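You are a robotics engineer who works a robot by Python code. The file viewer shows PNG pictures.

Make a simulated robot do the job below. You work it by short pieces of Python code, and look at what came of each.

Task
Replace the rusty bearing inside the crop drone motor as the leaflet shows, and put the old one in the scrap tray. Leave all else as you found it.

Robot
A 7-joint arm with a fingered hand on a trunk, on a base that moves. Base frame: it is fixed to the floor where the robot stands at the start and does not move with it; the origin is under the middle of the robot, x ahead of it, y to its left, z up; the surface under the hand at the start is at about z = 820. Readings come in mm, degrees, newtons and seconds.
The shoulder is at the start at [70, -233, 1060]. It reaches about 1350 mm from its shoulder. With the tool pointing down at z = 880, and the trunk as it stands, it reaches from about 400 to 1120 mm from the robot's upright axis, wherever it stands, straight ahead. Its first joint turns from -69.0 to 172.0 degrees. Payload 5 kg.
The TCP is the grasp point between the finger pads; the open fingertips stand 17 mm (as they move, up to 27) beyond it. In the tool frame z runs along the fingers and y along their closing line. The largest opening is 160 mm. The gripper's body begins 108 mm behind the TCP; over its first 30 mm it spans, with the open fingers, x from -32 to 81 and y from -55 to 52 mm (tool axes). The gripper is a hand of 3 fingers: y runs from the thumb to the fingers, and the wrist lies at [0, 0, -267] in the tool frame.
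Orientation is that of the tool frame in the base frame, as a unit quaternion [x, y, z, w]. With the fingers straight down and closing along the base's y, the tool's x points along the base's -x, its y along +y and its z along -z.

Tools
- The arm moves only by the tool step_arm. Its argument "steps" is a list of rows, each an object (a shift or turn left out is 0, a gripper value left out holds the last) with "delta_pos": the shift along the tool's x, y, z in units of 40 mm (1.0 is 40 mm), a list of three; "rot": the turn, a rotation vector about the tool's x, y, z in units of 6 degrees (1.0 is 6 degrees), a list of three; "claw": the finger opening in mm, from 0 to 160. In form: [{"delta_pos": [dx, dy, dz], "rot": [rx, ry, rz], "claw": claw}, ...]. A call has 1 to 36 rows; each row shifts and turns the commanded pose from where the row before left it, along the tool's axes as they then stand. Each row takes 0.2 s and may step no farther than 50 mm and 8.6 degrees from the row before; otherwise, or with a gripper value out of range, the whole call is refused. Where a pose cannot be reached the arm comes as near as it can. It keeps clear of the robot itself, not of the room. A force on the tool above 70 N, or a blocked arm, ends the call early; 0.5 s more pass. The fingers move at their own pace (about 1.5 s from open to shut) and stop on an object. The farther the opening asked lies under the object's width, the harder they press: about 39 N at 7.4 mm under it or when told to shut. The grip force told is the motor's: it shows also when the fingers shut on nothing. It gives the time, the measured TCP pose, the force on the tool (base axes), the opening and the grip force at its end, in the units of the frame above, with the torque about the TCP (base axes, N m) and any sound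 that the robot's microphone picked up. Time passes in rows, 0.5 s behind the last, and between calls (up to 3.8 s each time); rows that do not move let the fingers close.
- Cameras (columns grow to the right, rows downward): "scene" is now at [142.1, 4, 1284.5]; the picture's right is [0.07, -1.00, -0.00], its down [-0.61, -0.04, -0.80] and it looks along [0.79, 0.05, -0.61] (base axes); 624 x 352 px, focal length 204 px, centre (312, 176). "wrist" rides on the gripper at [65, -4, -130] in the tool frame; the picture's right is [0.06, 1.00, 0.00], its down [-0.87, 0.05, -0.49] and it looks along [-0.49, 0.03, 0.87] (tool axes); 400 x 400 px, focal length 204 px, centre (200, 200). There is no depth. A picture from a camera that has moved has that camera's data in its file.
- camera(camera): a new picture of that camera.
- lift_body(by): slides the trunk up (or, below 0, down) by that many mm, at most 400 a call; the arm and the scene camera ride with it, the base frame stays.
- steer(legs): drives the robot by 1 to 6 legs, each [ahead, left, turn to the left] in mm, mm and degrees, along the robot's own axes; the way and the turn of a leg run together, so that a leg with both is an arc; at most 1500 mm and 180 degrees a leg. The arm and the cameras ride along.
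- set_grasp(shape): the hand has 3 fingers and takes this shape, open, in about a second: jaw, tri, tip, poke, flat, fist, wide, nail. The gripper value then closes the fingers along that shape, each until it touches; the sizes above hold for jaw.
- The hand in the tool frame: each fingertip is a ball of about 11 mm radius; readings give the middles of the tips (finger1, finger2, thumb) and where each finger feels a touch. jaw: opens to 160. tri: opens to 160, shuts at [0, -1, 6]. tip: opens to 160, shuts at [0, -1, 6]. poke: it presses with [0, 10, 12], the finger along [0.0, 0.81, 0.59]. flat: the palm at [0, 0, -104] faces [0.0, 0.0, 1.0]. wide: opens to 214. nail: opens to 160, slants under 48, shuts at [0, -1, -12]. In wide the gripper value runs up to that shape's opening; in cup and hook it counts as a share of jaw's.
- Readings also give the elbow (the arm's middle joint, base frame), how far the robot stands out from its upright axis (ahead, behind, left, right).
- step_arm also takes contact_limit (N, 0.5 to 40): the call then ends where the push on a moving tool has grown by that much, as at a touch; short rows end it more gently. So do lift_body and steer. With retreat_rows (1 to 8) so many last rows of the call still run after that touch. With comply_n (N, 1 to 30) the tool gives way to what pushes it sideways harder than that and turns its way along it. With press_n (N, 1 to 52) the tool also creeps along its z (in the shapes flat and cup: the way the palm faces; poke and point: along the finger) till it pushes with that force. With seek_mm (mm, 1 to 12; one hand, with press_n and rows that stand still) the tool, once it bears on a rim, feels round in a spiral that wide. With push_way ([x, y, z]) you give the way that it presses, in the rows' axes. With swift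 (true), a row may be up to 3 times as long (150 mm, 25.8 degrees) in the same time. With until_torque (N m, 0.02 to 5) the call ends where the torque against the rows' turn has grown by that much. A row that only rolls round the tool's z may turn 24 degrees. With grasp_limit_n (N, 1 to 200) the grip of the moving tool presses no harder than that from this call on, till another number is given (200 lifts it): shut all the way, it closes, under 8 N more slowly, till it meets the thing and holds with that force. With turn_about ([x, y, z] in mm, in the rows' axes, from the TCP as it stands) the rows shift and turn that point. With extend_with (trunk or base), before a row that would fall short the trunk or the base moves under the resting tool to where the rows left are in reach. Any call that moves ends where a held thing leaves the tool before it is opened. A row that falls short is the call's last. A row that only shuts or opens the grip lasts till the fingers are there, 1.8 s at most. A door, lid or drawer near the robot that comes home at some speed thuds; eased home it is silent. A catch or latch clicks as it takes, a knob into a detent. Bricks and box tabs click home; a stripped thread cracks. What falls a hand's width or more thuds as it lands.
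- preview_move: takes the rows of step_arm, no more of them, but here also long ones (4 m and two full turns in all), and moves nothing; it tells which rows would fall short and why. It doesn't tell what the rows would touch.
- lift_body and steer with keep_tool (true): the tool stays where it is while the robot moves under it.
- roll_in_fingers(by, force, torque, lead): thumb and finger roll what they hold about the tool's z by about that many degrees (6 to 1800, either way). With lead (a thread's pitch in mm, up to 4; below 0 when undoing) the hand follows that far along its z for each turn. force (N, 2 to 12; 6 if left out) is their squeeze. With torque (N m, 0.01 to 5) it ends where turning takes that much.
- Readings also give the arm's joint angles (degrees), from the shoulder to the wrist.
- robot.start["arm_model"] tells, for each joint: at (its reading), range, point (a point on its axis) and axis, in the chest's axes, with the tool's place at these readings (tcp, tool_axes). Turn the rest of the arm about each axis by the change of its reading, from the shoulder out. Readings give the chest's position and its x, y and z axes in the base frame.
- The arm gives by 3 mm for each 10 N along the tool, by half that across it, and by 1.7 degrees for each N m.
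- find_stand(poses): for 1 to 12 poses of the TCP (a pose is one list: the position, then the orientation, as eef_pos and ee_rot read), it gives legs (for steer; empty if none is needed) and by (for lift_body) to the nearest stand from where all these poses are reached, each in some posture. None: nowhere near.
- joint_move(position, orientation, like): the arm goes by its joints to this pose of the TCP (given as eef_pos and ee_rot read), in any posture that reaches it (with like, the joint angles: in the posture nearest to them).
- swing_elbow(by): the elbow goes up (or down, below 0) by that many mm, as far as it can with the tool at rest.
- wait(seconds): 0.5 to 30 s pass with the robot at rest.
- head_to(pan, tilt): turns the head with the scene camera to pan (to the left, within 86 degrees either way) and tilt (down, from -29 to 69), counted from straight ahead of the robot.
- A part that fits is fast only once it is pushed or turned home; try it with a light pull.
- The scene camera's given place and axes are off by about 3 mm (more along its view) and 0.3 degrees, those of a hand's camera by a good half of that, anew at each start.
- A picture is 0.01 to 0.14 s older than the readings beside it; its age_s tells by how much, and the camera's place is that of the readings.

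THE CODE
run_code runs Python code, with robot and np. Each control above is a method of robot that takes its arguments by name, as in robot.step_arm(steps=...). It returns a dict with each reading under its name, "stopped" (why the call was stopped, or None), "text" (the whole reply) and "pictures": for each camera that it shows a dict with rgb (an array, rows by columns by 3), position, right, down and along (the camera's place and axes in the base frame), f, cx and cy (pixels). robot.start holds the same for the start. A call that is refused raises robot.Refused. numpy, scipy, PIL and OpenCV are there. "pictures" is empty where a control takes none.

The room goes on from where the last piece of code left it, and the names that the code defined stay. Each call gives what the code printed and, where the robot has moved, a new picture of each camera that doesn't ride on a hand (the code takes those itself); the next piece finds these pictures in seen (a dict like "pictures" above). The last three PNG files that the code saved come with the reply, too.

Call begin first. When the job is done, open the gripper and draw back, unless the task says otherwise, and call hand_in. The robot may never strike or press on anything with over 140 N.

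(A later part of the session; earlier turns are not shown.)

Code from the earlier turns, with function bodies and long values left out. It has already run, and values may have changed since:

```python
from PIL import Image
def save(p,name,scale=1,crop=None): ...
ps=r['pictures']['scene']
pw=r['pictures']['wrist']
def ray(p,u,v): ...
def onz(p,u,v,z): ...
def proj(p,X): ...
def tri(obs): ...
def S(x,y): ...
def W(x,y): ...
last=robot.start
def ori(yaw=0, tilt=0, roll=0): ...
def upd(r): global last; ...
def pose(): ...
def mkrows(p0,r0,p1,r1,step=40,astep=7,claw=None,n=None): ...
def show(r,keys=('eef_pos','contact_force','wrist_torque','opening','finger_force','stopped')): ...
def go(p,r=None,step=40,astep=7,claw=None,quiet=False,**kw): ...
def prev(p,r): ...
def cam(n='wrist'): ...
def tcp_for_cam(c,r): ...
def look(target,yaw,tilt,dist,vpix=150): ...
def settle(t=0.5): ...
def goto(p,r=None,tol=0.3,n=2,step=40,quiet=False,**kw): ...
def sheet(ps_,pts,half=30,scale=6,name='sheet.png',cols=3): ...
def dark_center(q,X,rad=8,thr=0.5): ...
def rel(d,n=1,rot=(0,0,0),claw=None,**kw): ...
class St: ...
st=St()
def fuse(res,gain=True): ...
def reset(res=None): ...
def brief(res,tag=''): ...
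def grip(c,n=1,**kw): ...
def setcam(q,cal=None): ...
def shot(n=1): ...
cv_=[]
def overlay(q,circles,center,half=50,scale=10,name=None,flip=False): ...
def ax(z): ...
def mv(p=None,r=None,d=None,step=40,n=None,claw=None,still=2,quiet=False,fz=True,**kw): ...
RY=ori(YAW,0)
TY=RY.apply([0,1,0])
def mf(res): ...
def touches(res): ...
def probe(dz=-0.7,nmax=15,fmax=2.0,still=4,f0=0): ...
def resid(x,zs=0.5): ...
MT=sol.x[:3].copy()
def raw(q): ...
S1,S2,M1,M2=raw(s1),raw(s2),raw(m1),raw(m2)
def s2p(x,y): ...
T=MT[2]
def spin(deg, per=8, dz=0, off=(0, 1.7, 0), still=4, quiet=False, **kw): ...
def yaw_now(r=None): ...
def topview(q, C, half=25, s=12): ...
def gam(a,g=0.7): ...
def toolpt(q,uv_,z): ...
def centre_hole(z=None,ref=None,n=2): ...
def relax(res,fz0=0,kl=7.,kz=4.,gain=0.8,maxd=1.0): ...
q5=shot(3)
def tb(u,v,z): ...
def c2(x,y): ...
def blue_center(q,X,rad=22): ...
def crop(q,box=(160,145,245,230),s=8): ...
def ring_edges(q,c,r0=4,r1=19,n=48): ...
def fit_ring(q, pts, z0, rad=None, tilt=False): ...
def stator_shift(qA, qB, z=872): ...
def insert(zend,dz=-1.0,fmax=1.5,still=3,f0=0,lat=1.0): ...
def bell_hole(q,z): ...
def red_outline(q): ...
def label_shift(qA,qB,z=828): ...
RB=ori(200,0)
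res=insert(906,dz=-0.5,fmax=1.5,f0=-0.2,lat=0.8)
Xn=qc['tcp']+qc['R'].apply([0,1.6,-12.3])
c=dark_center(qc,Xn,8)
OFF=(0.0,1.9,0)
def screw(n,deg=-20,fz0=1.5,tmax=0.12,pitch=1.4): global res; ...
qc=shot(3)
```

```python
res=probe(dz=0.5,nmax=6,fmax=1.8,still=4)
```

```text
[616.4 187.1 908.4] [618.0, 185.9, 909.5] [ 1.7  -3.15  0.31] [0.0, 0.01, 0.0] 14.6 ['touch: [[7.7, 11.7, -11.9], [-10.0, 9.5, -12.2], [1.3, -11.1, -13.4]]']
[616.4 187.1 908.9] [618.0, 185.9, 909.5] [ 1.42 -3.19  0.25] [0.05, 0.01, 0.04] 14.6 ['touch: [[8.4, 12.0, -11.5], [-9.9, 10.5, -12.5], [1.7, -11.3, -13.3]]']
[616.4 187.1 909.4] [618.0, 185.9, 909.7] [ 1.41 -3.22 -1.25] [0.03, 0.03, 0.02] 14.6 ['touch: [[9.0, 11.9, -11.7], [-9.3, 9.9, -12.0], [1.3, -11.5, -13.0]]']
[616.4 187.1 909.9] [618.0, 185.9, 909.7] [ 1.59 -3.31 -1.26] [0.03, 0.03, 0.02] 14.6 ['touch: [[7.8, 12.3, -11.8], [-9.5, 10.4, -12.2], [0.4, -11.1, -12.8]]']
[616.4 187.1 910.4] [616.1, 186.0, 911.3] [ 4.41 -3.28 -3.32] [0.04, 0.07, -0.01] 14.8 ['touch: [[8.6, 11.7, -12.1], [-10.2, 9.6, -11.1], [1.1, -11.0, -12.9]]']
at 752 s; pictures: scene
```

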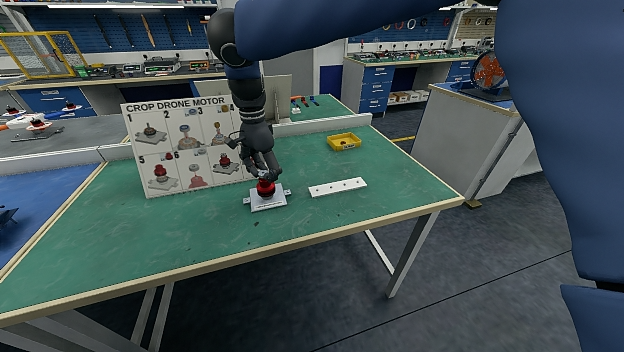

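```python
mv(d=[0.4,-0.4,-1.2],still=3,fz=False)
grip(42)
mv(d=[0,0,50],step=10,quiet=True)
upd(robot.set_grasp(shape='tip')); grip(80)
st.vp=0.4
def sideview():
    mv(ax(965)-2*TY,RY,quiet=True)
    p,r=look(ax(905),20,55,150,150)
    mv(p+[0,0,15],r,quiet=True); res=mv(p,r,still=4)
    q=shot(3)
    mv(p+[0,0,20],r,quiet=True)
    mv(ax(950)-1.2*TY,RY,quiet=True)
    return q
q12=sideview()
Image.fromarray(gam(np.hstack([overlay(q,[(ax(T),14.7,'yellow'),(ax(T+5),14.7,'cyan')],ax(905),half=45,scale=8,flip=True) for q in (q5,q12)]),0.8)).save('o.png')
```

```text
est [616.81 186.71 909.23] read [616.3, 185.7, 910.9] F [1.9, -2.1, 0.5] T [0.02, 0.06, 0.02] open 14.9 grip 5.9 | mean force: [2.94, -1.26, -0.6] ; touch: [[8.3, 12.3, -11.6], [-9.6, 10.0, -12.5], [1.8, -11.1, -13.5]]
grip est [616.81 186.71 909.23] read [616.1, 186.0, 911.3] F [0.5, -0.3, -0.1] T [-0.01, -0.01, 0.04] open 40.6 grip 0.0 | mean force: [0.82, -0.58, 0.05]
   tips [[14.6, 29.8, -11.3], [-14.7, 32.4, -12.3], [-0.1, -33.2, -13.1]]
grip est [616.93 186.78 959.42] read [618.1, 187.5, 961.2] F [-0.5, -0.2, -0.9] T [-0.01, 0.03, 0.02] open 80.0 grip 0.1 | mean force: [0.0, 0.01, -0.18]
   tips [[15.6, 49.8, 6.2], [-14.8, 49.8, 5.8], [0.1, -53.0, 4.5]]
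 est [620.44 189.45 933.63] read [620.4, 190.1, 934.2] F [-0.4, -0.1, 0.4] T [-0.02, -0.01, -0.01] open 80.6 grip 0.1 | mean force: [-0.04, -0.06, -0.14]
at 769 s; pictures: scene, o.png
```

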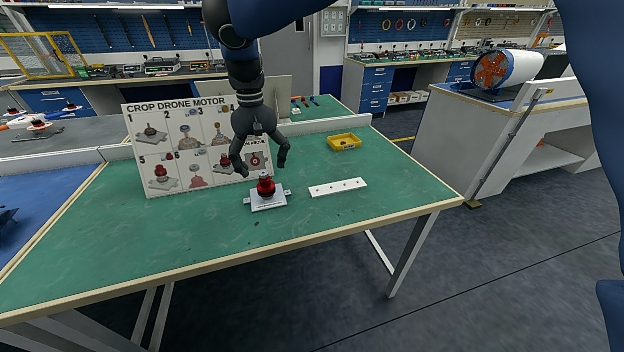

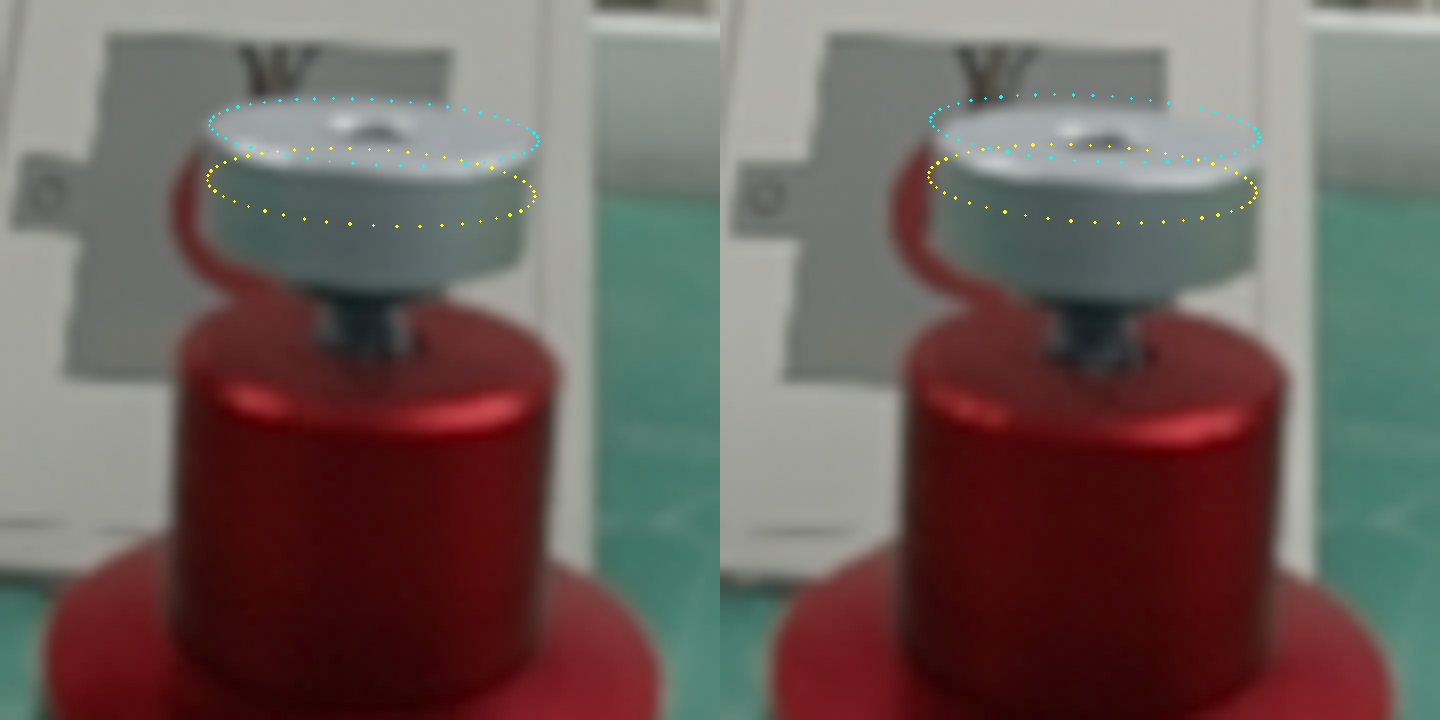

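```python
grip(42)
mv(ax(927.8)-1.2*TY,RY,step=6,still=4)
centre_hole(z=T+4.7,ref=(0.44,1.5),n=1)
q=shot(); c=dark_center(q,ax(T+4.7),7); print(c,toolpt(q,c,T+4.7))
res=upd(robot.roll_in_fingers(by=1080,force=8,lead=1.3,torque=0.15)); print(res['text'])
reset(res)
q6=shot(2); save(q6,'w.png',5,(120,110,280,270))
```

```text
grip est [618.89 185.72 950.07] read [617.9, 184.5, 950.1] F [0.3, 0.2, 0.7] T [0.0, -0.03, -0.02] open 41.8 grip 0.0 | mean force: [0.2, 0.15, -0.07]
   tips [[15.0, 33.0, 5.9], [-15.5, 31.1, 6.3], [0.1, -33.2, 5.1]]
 est [619.16 185.81 927.67] read [619.0, 184.6, 926.9] F [0.5, -0.5, 0.9] T [0.02, 0.01, 0.02] open 41.7 grip 0.1 | mean force: [-0.09, -0.06, 0.24]
hole px [202.62 188.76] move [-0.07  0.63  0.  ]
(np.float64(201.35247077202823), np.float64(188.38399728528805)) [0.54 1.17 1.59]
time_s: 841.2
eef_pos: [618.7, 187.4, 924.7]
ee_rot: [-0.164, 0.986, 0.005, -0.003]
contact_force: [0.0, -0.2, 0.1]
mean force: [0.09, 0.06, -0.11]
wrist_torque: [0.0, -0.01, 0.01]
opening: 26.8
finger_force: 0.1
shape: tip
fingertips: [[14.8, 22.5, 5.6], [-14.8, 23.8, 6.7], [1.0, -25.2, 5.1]]
joint angles: [115.4, 5.0, -92.6, 101.7, -83.8, 24.9, 78.7]
elbow: [576.7, -245.4, 1303.5]
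trunk travel left (down, up): [-451.0, 489.0]
robot x, y, heading: [-1.8, -1.6, -0.1]
stands out: [675.0, 280.0, 280.0, 322.0]
chest position: [5.3, -1.8, 1062.0]
chest axes: [[1.0, 0.0, -0.0046], [0.0, 1.0, 0.0013], [0.0046, -0.0013, 1.0]]
head pan, tilt: [3.7, 37.1]
fingers rolled: 1080.0
strokes: 7
at 841 s; pictures: scene, w.png
```

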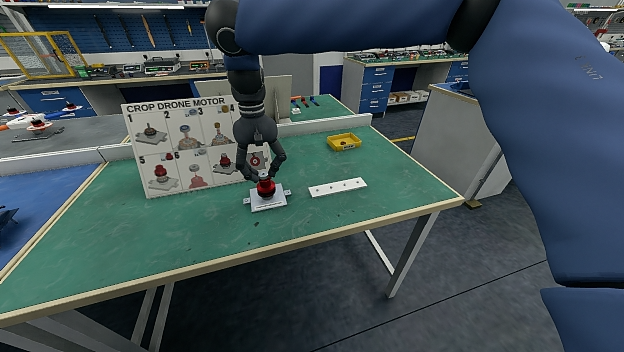

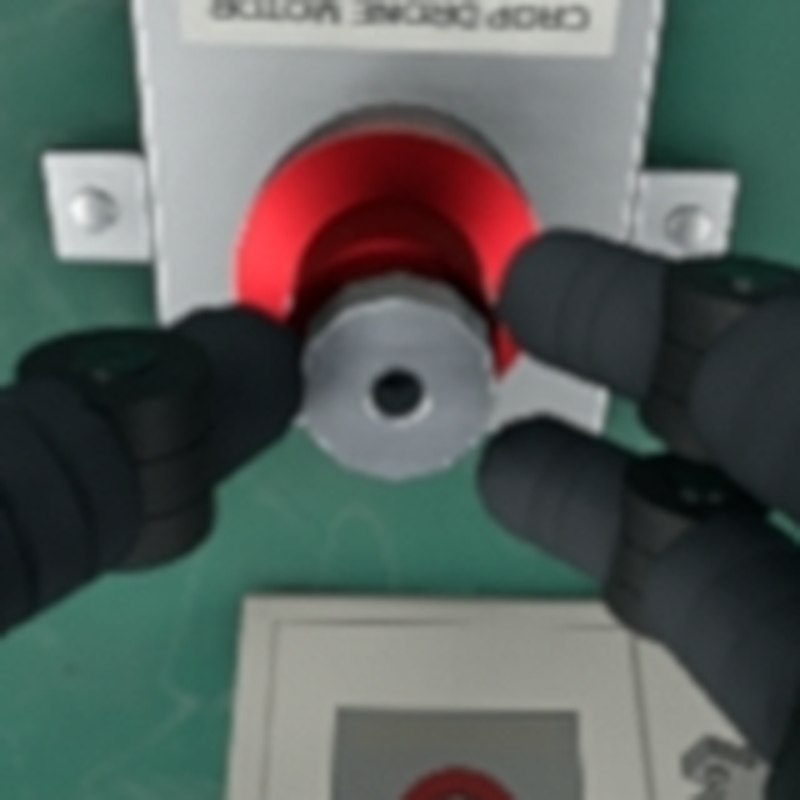

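```python
grip(44)
mv(d=[0,0,22],step=8,quiet=True)
res=upd(robot.swing_elbow(by=130)); reset(res); print(res['joint angles'],res['elbow'])
mv(ax(946),ori(110,0),quiet=True)
mv(ax(946)-RB.apply([0.4,1.9,0]),RB,quiet=True)
mv(ax(935)-RB.apply([0.4,1.9,0]),RB,step=4,quiet=True)
mv(ax(923.8)-RB.apply([0.4,1.9,0]),RB,step=4,still=4)
centre_hole(z=T+0.7,ref=(0.44,2.0),n=1)
q=shot(); c=dark_center(q,ax(T+0.7),7); print(c,toolpt(q,c,T+0.7))
res=grip(0,n=2,grasp_limit_n=18)
res=mv(d=[0,0,0],still=5)
OFF=(0.1,1.9,0)
screw(12,deg=-20,fz0=0.5,tmax=0.15,pitch=1.3)
print(last['touch'],last['fingertips'])
```

```text
grip est [618.7 187.4 924.7] read [618.7, 187.4, 924.7] F [-0.8, 0.1, 0.0] T [-0.02, -0.01, 0.01] open 44.3 grip 0.1 | mean force: [-0.25, 0.23, -0.19]
   tips [[15.1, 32.8, 6.2], [-15.2, 31.9, 7.0], [-0.4, -34.6, 4.9]]
[139.4, -0.2, -119.3, 104.7, -47.7, 40.8, 88.8] [450.1, -200.3, 1475.8]
 est [617.74 188.79 924.09] read [617.7, 188.8, 925.2] F [0.2, 0.3, 0.8] T [-0.01, -0.01, 0.03] open 44.0 grip 0.0 | mean force: [0.06, 0.18, 0.2]
hole px [202.74 187.89] move [ 0.4  -0.03  0.  ]
(np.float64(202.7703875968992), np.float64(187.81994832041343)) [0.86 2.19 2.  ]
grip est [617.68 188.86 924.09] read [617.8, 188.6, 924.9] F [0.9, -0.8, 0.3] T [-0.03, -0.03, 0.0] open 16.6 grip 16.2 | mean force: [0.28, -0.48, -0.05] ; touch: [[9.3, 12.3, 6.1], [-10.7, 9.9, 5.9], [1.0, -10.8, 3.9]]
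   tips [[14.7, 17.0, 6.0], [-15.1, 15.7, 5.9], [-0.3, -20.4, 3.8]]
 est [617.68 188.86 924.09] read [617.8, 188.6, 924.9] F [0.1, -1.0, -0.7] T [-0.07, 0.0, -0.01] open 16.3 grip 18.2 | mean force: [0.55, -1.02, -0.19] ; touch: [[9.2, 10.8, 6.2], [-9.4, 9.9, 5.8], [1.7, -10.5, 3.6]]
-180 [618.38 188.91 923.89] [619.4, 188.6, 924.8] [0.13 1.33 0.04] [-0.01, 0.02, 0.01] 16.2 -67.9 None []
160 [619.05 188.96 923.74] [618.8, 189.1, 924.6] [-2.95  0.74  0.65] [0.0, 0.0, 0.01] 16.1 -49.6 None []
140 [619.34 188.74 923.69] [619.4, 189.8, 923.7] [-3.99  0.01  0.12] [-0.04, 0.0, 0.02] 16.1 -31.3 None []
120 [619.4  188.25 923.55] [619.7, 189.4, 923.7] [-3.44 -0.11  0.23] [-0.02, 0.08, 0.0] 16.1 -12.7 None []
100 [619.31 187.64 923.44] [620.8, 187.1, 924.0] [0.13 1.59 0.21] [0.0, 0.04, 0.05] 16.1 5.7 None []
80 [619.36 187.13 923.31] [620.8, 186.6, 923.9] [ 0.78  1.3  -0.38] [0.05, 0.01, 0.05] 16.1 24.2 None []
60 [619.24 186.63 923.09] [621.2, 186.8, 924.8] [0.13 0.62 0.15] [0.02, 0.02, 0.27] 16.2 43.1 None []
[[8.9, 11.1, 5.7], [-10.5, 10.1, 5.6], [2.8, -12.4, 3.2]] [[14.7, 14.4, 5.9], [-15.1, 17.3, 5.8], [-0.3, -20.4, 3.8]]
at 874 s; pictures: scene
```

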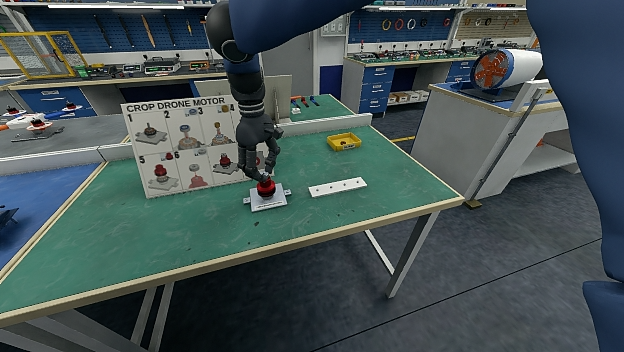

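```python
qs=[shot(2)]
for i in range(5):
    res=spin(-2.5,per=1.25,off=OFF,still=4,quiet=True)
    tq=np.mean([res['wrist_torque'][2]]+[upd(robot.wait(seconds=0.5))['wrist_torque'][2] for k in range(2)])
    print(round(yaw_now(),1),mf(res),round(tq,3),res['opening'],res['touch'],[l for l in res['text'].split('\n') if 'sound' in l])
    qs.append(shot(2))
    if tq>0.36: break
Image.fromarray(gam(np.hstack([topview(q,MT,22,12) for q in (qs[0],qs[-1])]))).save('o.png')
```

```text
57.5 [0.55 0.3  1.86] 0.3 16.2 [[9.5, 11.4, 5.9], [-10.7, 11.1, 8.2], [2.1, -11.4, 4.0]] []
55.0 [1.02 3.14 0.55] 0.287 16.2 [[8.4, 10.8, 5.7], [-11.3, 10.3, 6.4], [2.4, -12.1, 4.0]] []
52.5 [1.09 1.7  0.37] 0.29 16.1 [[9.0, 11.2, 5.9], [-11.2, 10.6, 7.1], [1.6, -11.6, 4.5]] []
50.0 [ 0.58  2.29 -0.15] 0.35 16.1 [[8.3, 11.5, 5.8], [-10.5, 10.7, 7.2], [1.9, -11.1, 4.3]] []
47.5 [-2.54 -0.02  0.09] 0.383 16.4 [[8.9, 12.3, 6.3], [-10.5, 11.3, 7.6], [1.3, -10.7, 3.8]] []
at 885 s; pictures: scene, o.png
```

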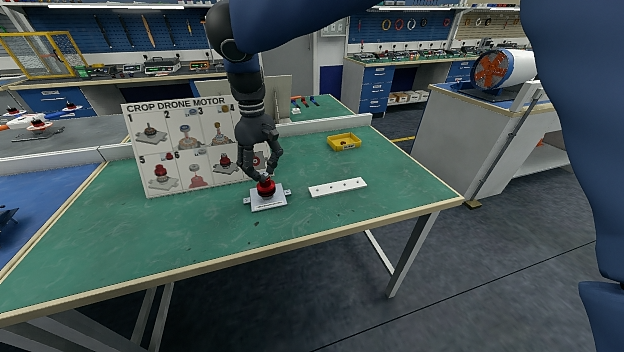

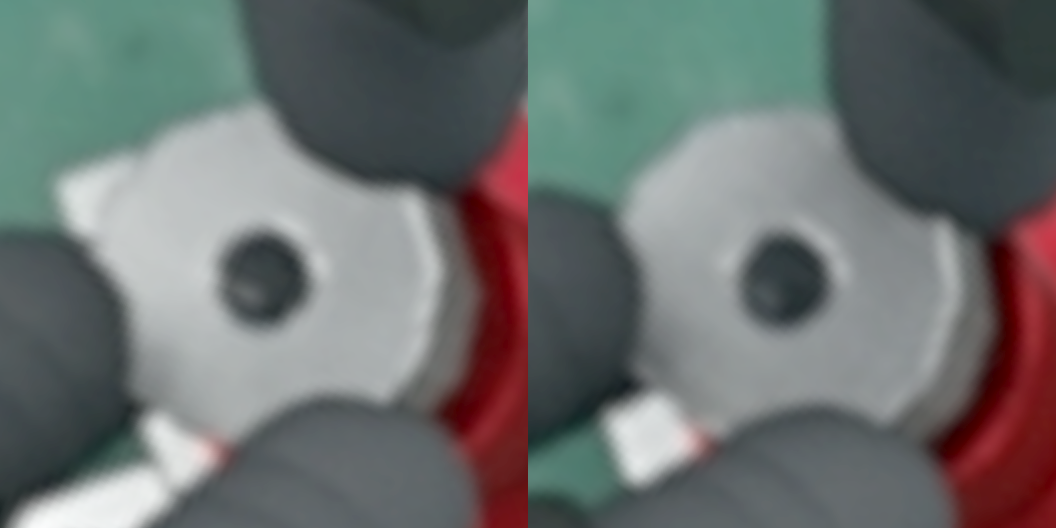

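```python
grip(46)
mv(d=[0,0,25],step=8,quiet=True)
mv(ax(950)-2*TY,RY,quiet=True)
grip(160)
mv([617.5,188,940],ori(20,30),still=4)
q13=shot(3)
mv([590.9,175.1,939.9],ori(20,45),still=4)
q14=shot(3)
top=np.hstack([overlay(q,[],ax(900),half=42,scale=7,flip=True) for q in (cv_[11],q13)])
bot=np.hstack([overlay(q,[],ax(895),half=42,scale=7,flip=True) for q in (M2,q14)])
Image.fromarray(gam(np.vstack([top,bot]),0.75)).save('o.png')
```

```text
grip est [619.02 186.29 923.09] read [620.7, 185.3, 925.2] F [-1.2, -0.8, -0.7] T [0.03, 0.04, 0.01] open 46.3 grip 0.0 | mean force: [-1.64, -0.52, 0.24]
   tips [[15.6, 34.0, 5.8], [-14.6, 34.0, 7.1], [-0.1, -35.3, 5.5]]
grip est [619.44 185.35 950.01] read [619.3, 185.7, 950.0] F [-0.1, -0.1, -0.8] T [0.01, -0.02, -0.01] open 159.4 grip 0.0 | mean force: [0.09, 0.11, -0.08]
   tips [[14.8, 89.8, 6.4], [-15.9, 91.1, 6.0], [0.3, -93.0, 4.8]]
 est [617.79 188.   939.99] read [619.7, 188.0, 939.9] F [0.4, 0.8, 0.1] T [-0.01, 0.01, -0.02] open 159.4 grip 0.0 | mean force: [0.24, -0.06, 0.27]
 est [590.82 175.17 940.12] read [590.2, 175.7, 941.8] F [-1.1, -0.6, -0.3] T [0.0, 0.0, 0.0] open 159.4 grip 0.1 | mean force: [0.06, 0.05, -0.15]
at 894 s; pictures: scene, o.png
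```

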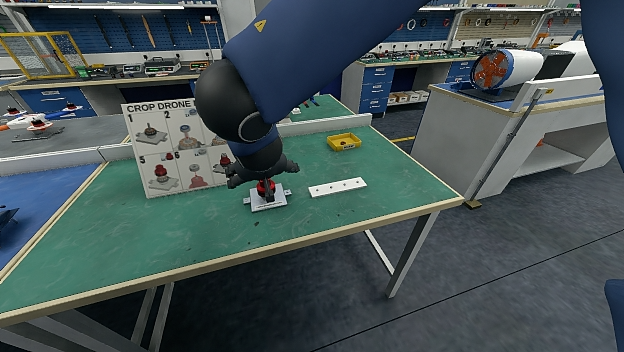

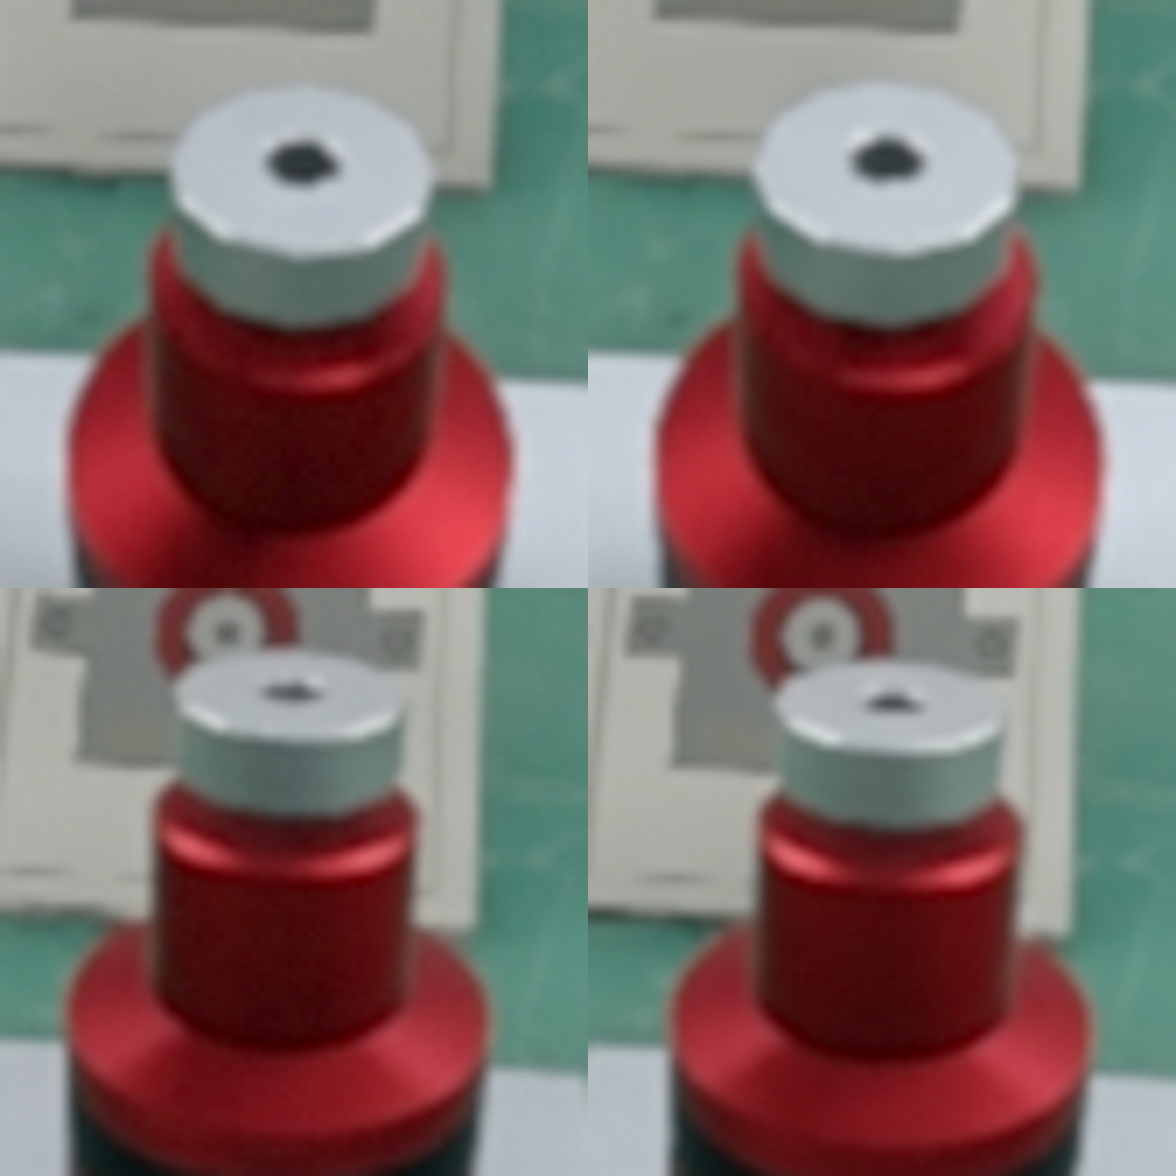

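```python
mv([600,178,965],ori(20,25),quiet=True)
mv([617.5,188,960],RY,quiet=True)
mv([617.5,188,935],RY,step=8,still=4,quiet=True)
q15=shot(4)
Image.fromarray(gam(np.hstack([topview(q,MT,22,14) for q in (cv_[12],q15)]))).save('o.png')
mv([617.5,188,1020],RY,step=30,quiet=True)
upd(robot.set_grasp(shape='jaw'))
res=mv([676.6,149.9,1121.7],ori(0,0),still=4)
qf=shot(2); pf=cam('scene')
box=(110,85,390,225)
Image.fromarray(np.vstack([crop(ps,box,4),crop(pf,box,4)])).save('s.png')
Image.fromarray(np.hstack([crop(pw,(20,20,330,290),2),crop(qf,(20,20,330,290),2)])).save('w.png')
```

```text
est [ 676.69  149.9  1121.82] read [677.7, 149.9, 1123.1] F [-0.9, -0.1, -0.1] T [0.01, 0.02, 0.0] open 159.4 grip 0.0 | mean force: [0.24, -0.09, 0.4]
at 903 s; pictures: scene, o.png, s.png, w.png
```

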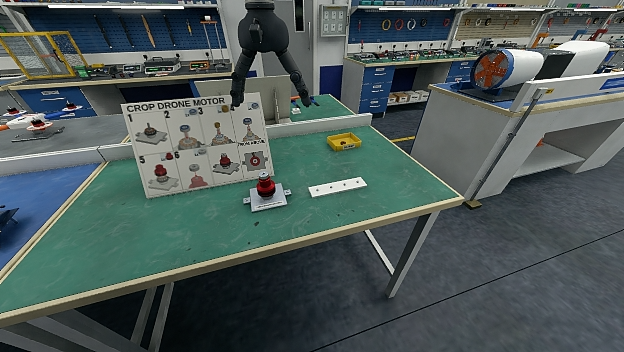

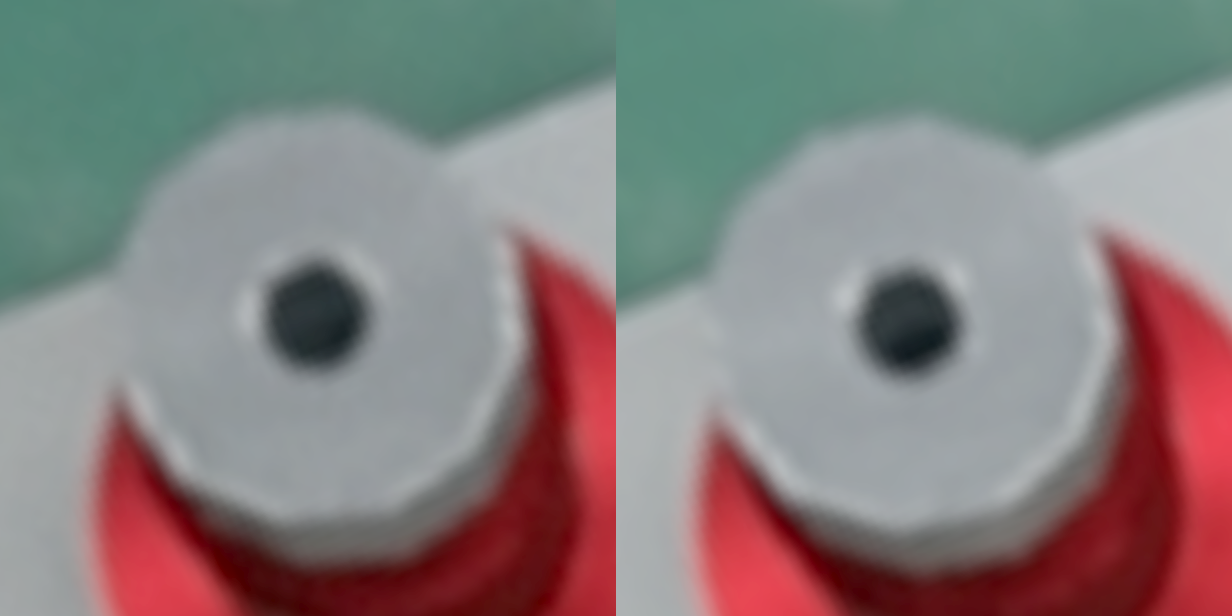

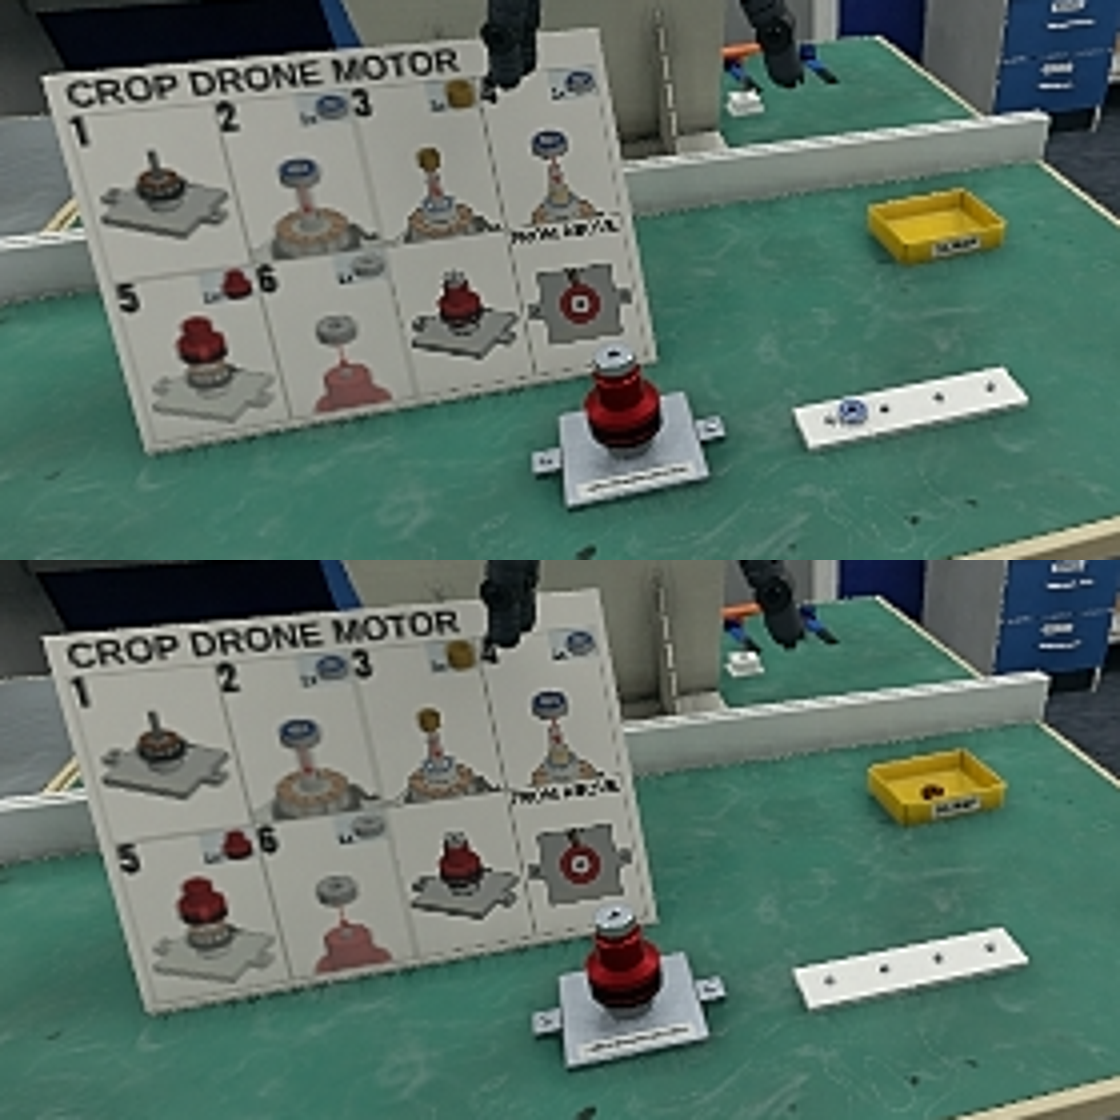

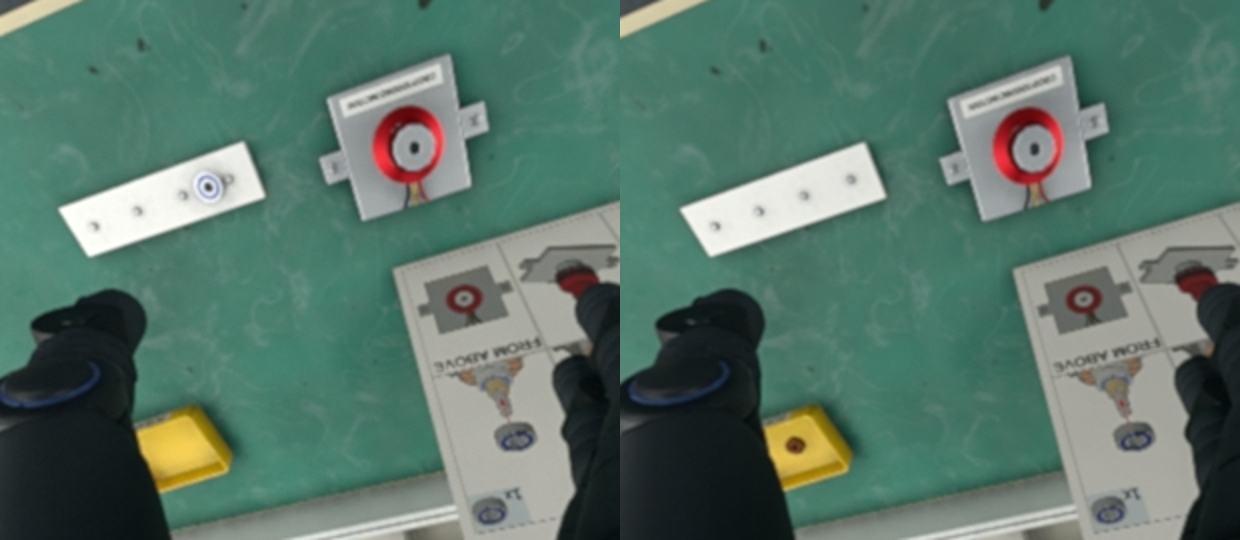

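Request:
hand_in()

```text
Handed in.
```

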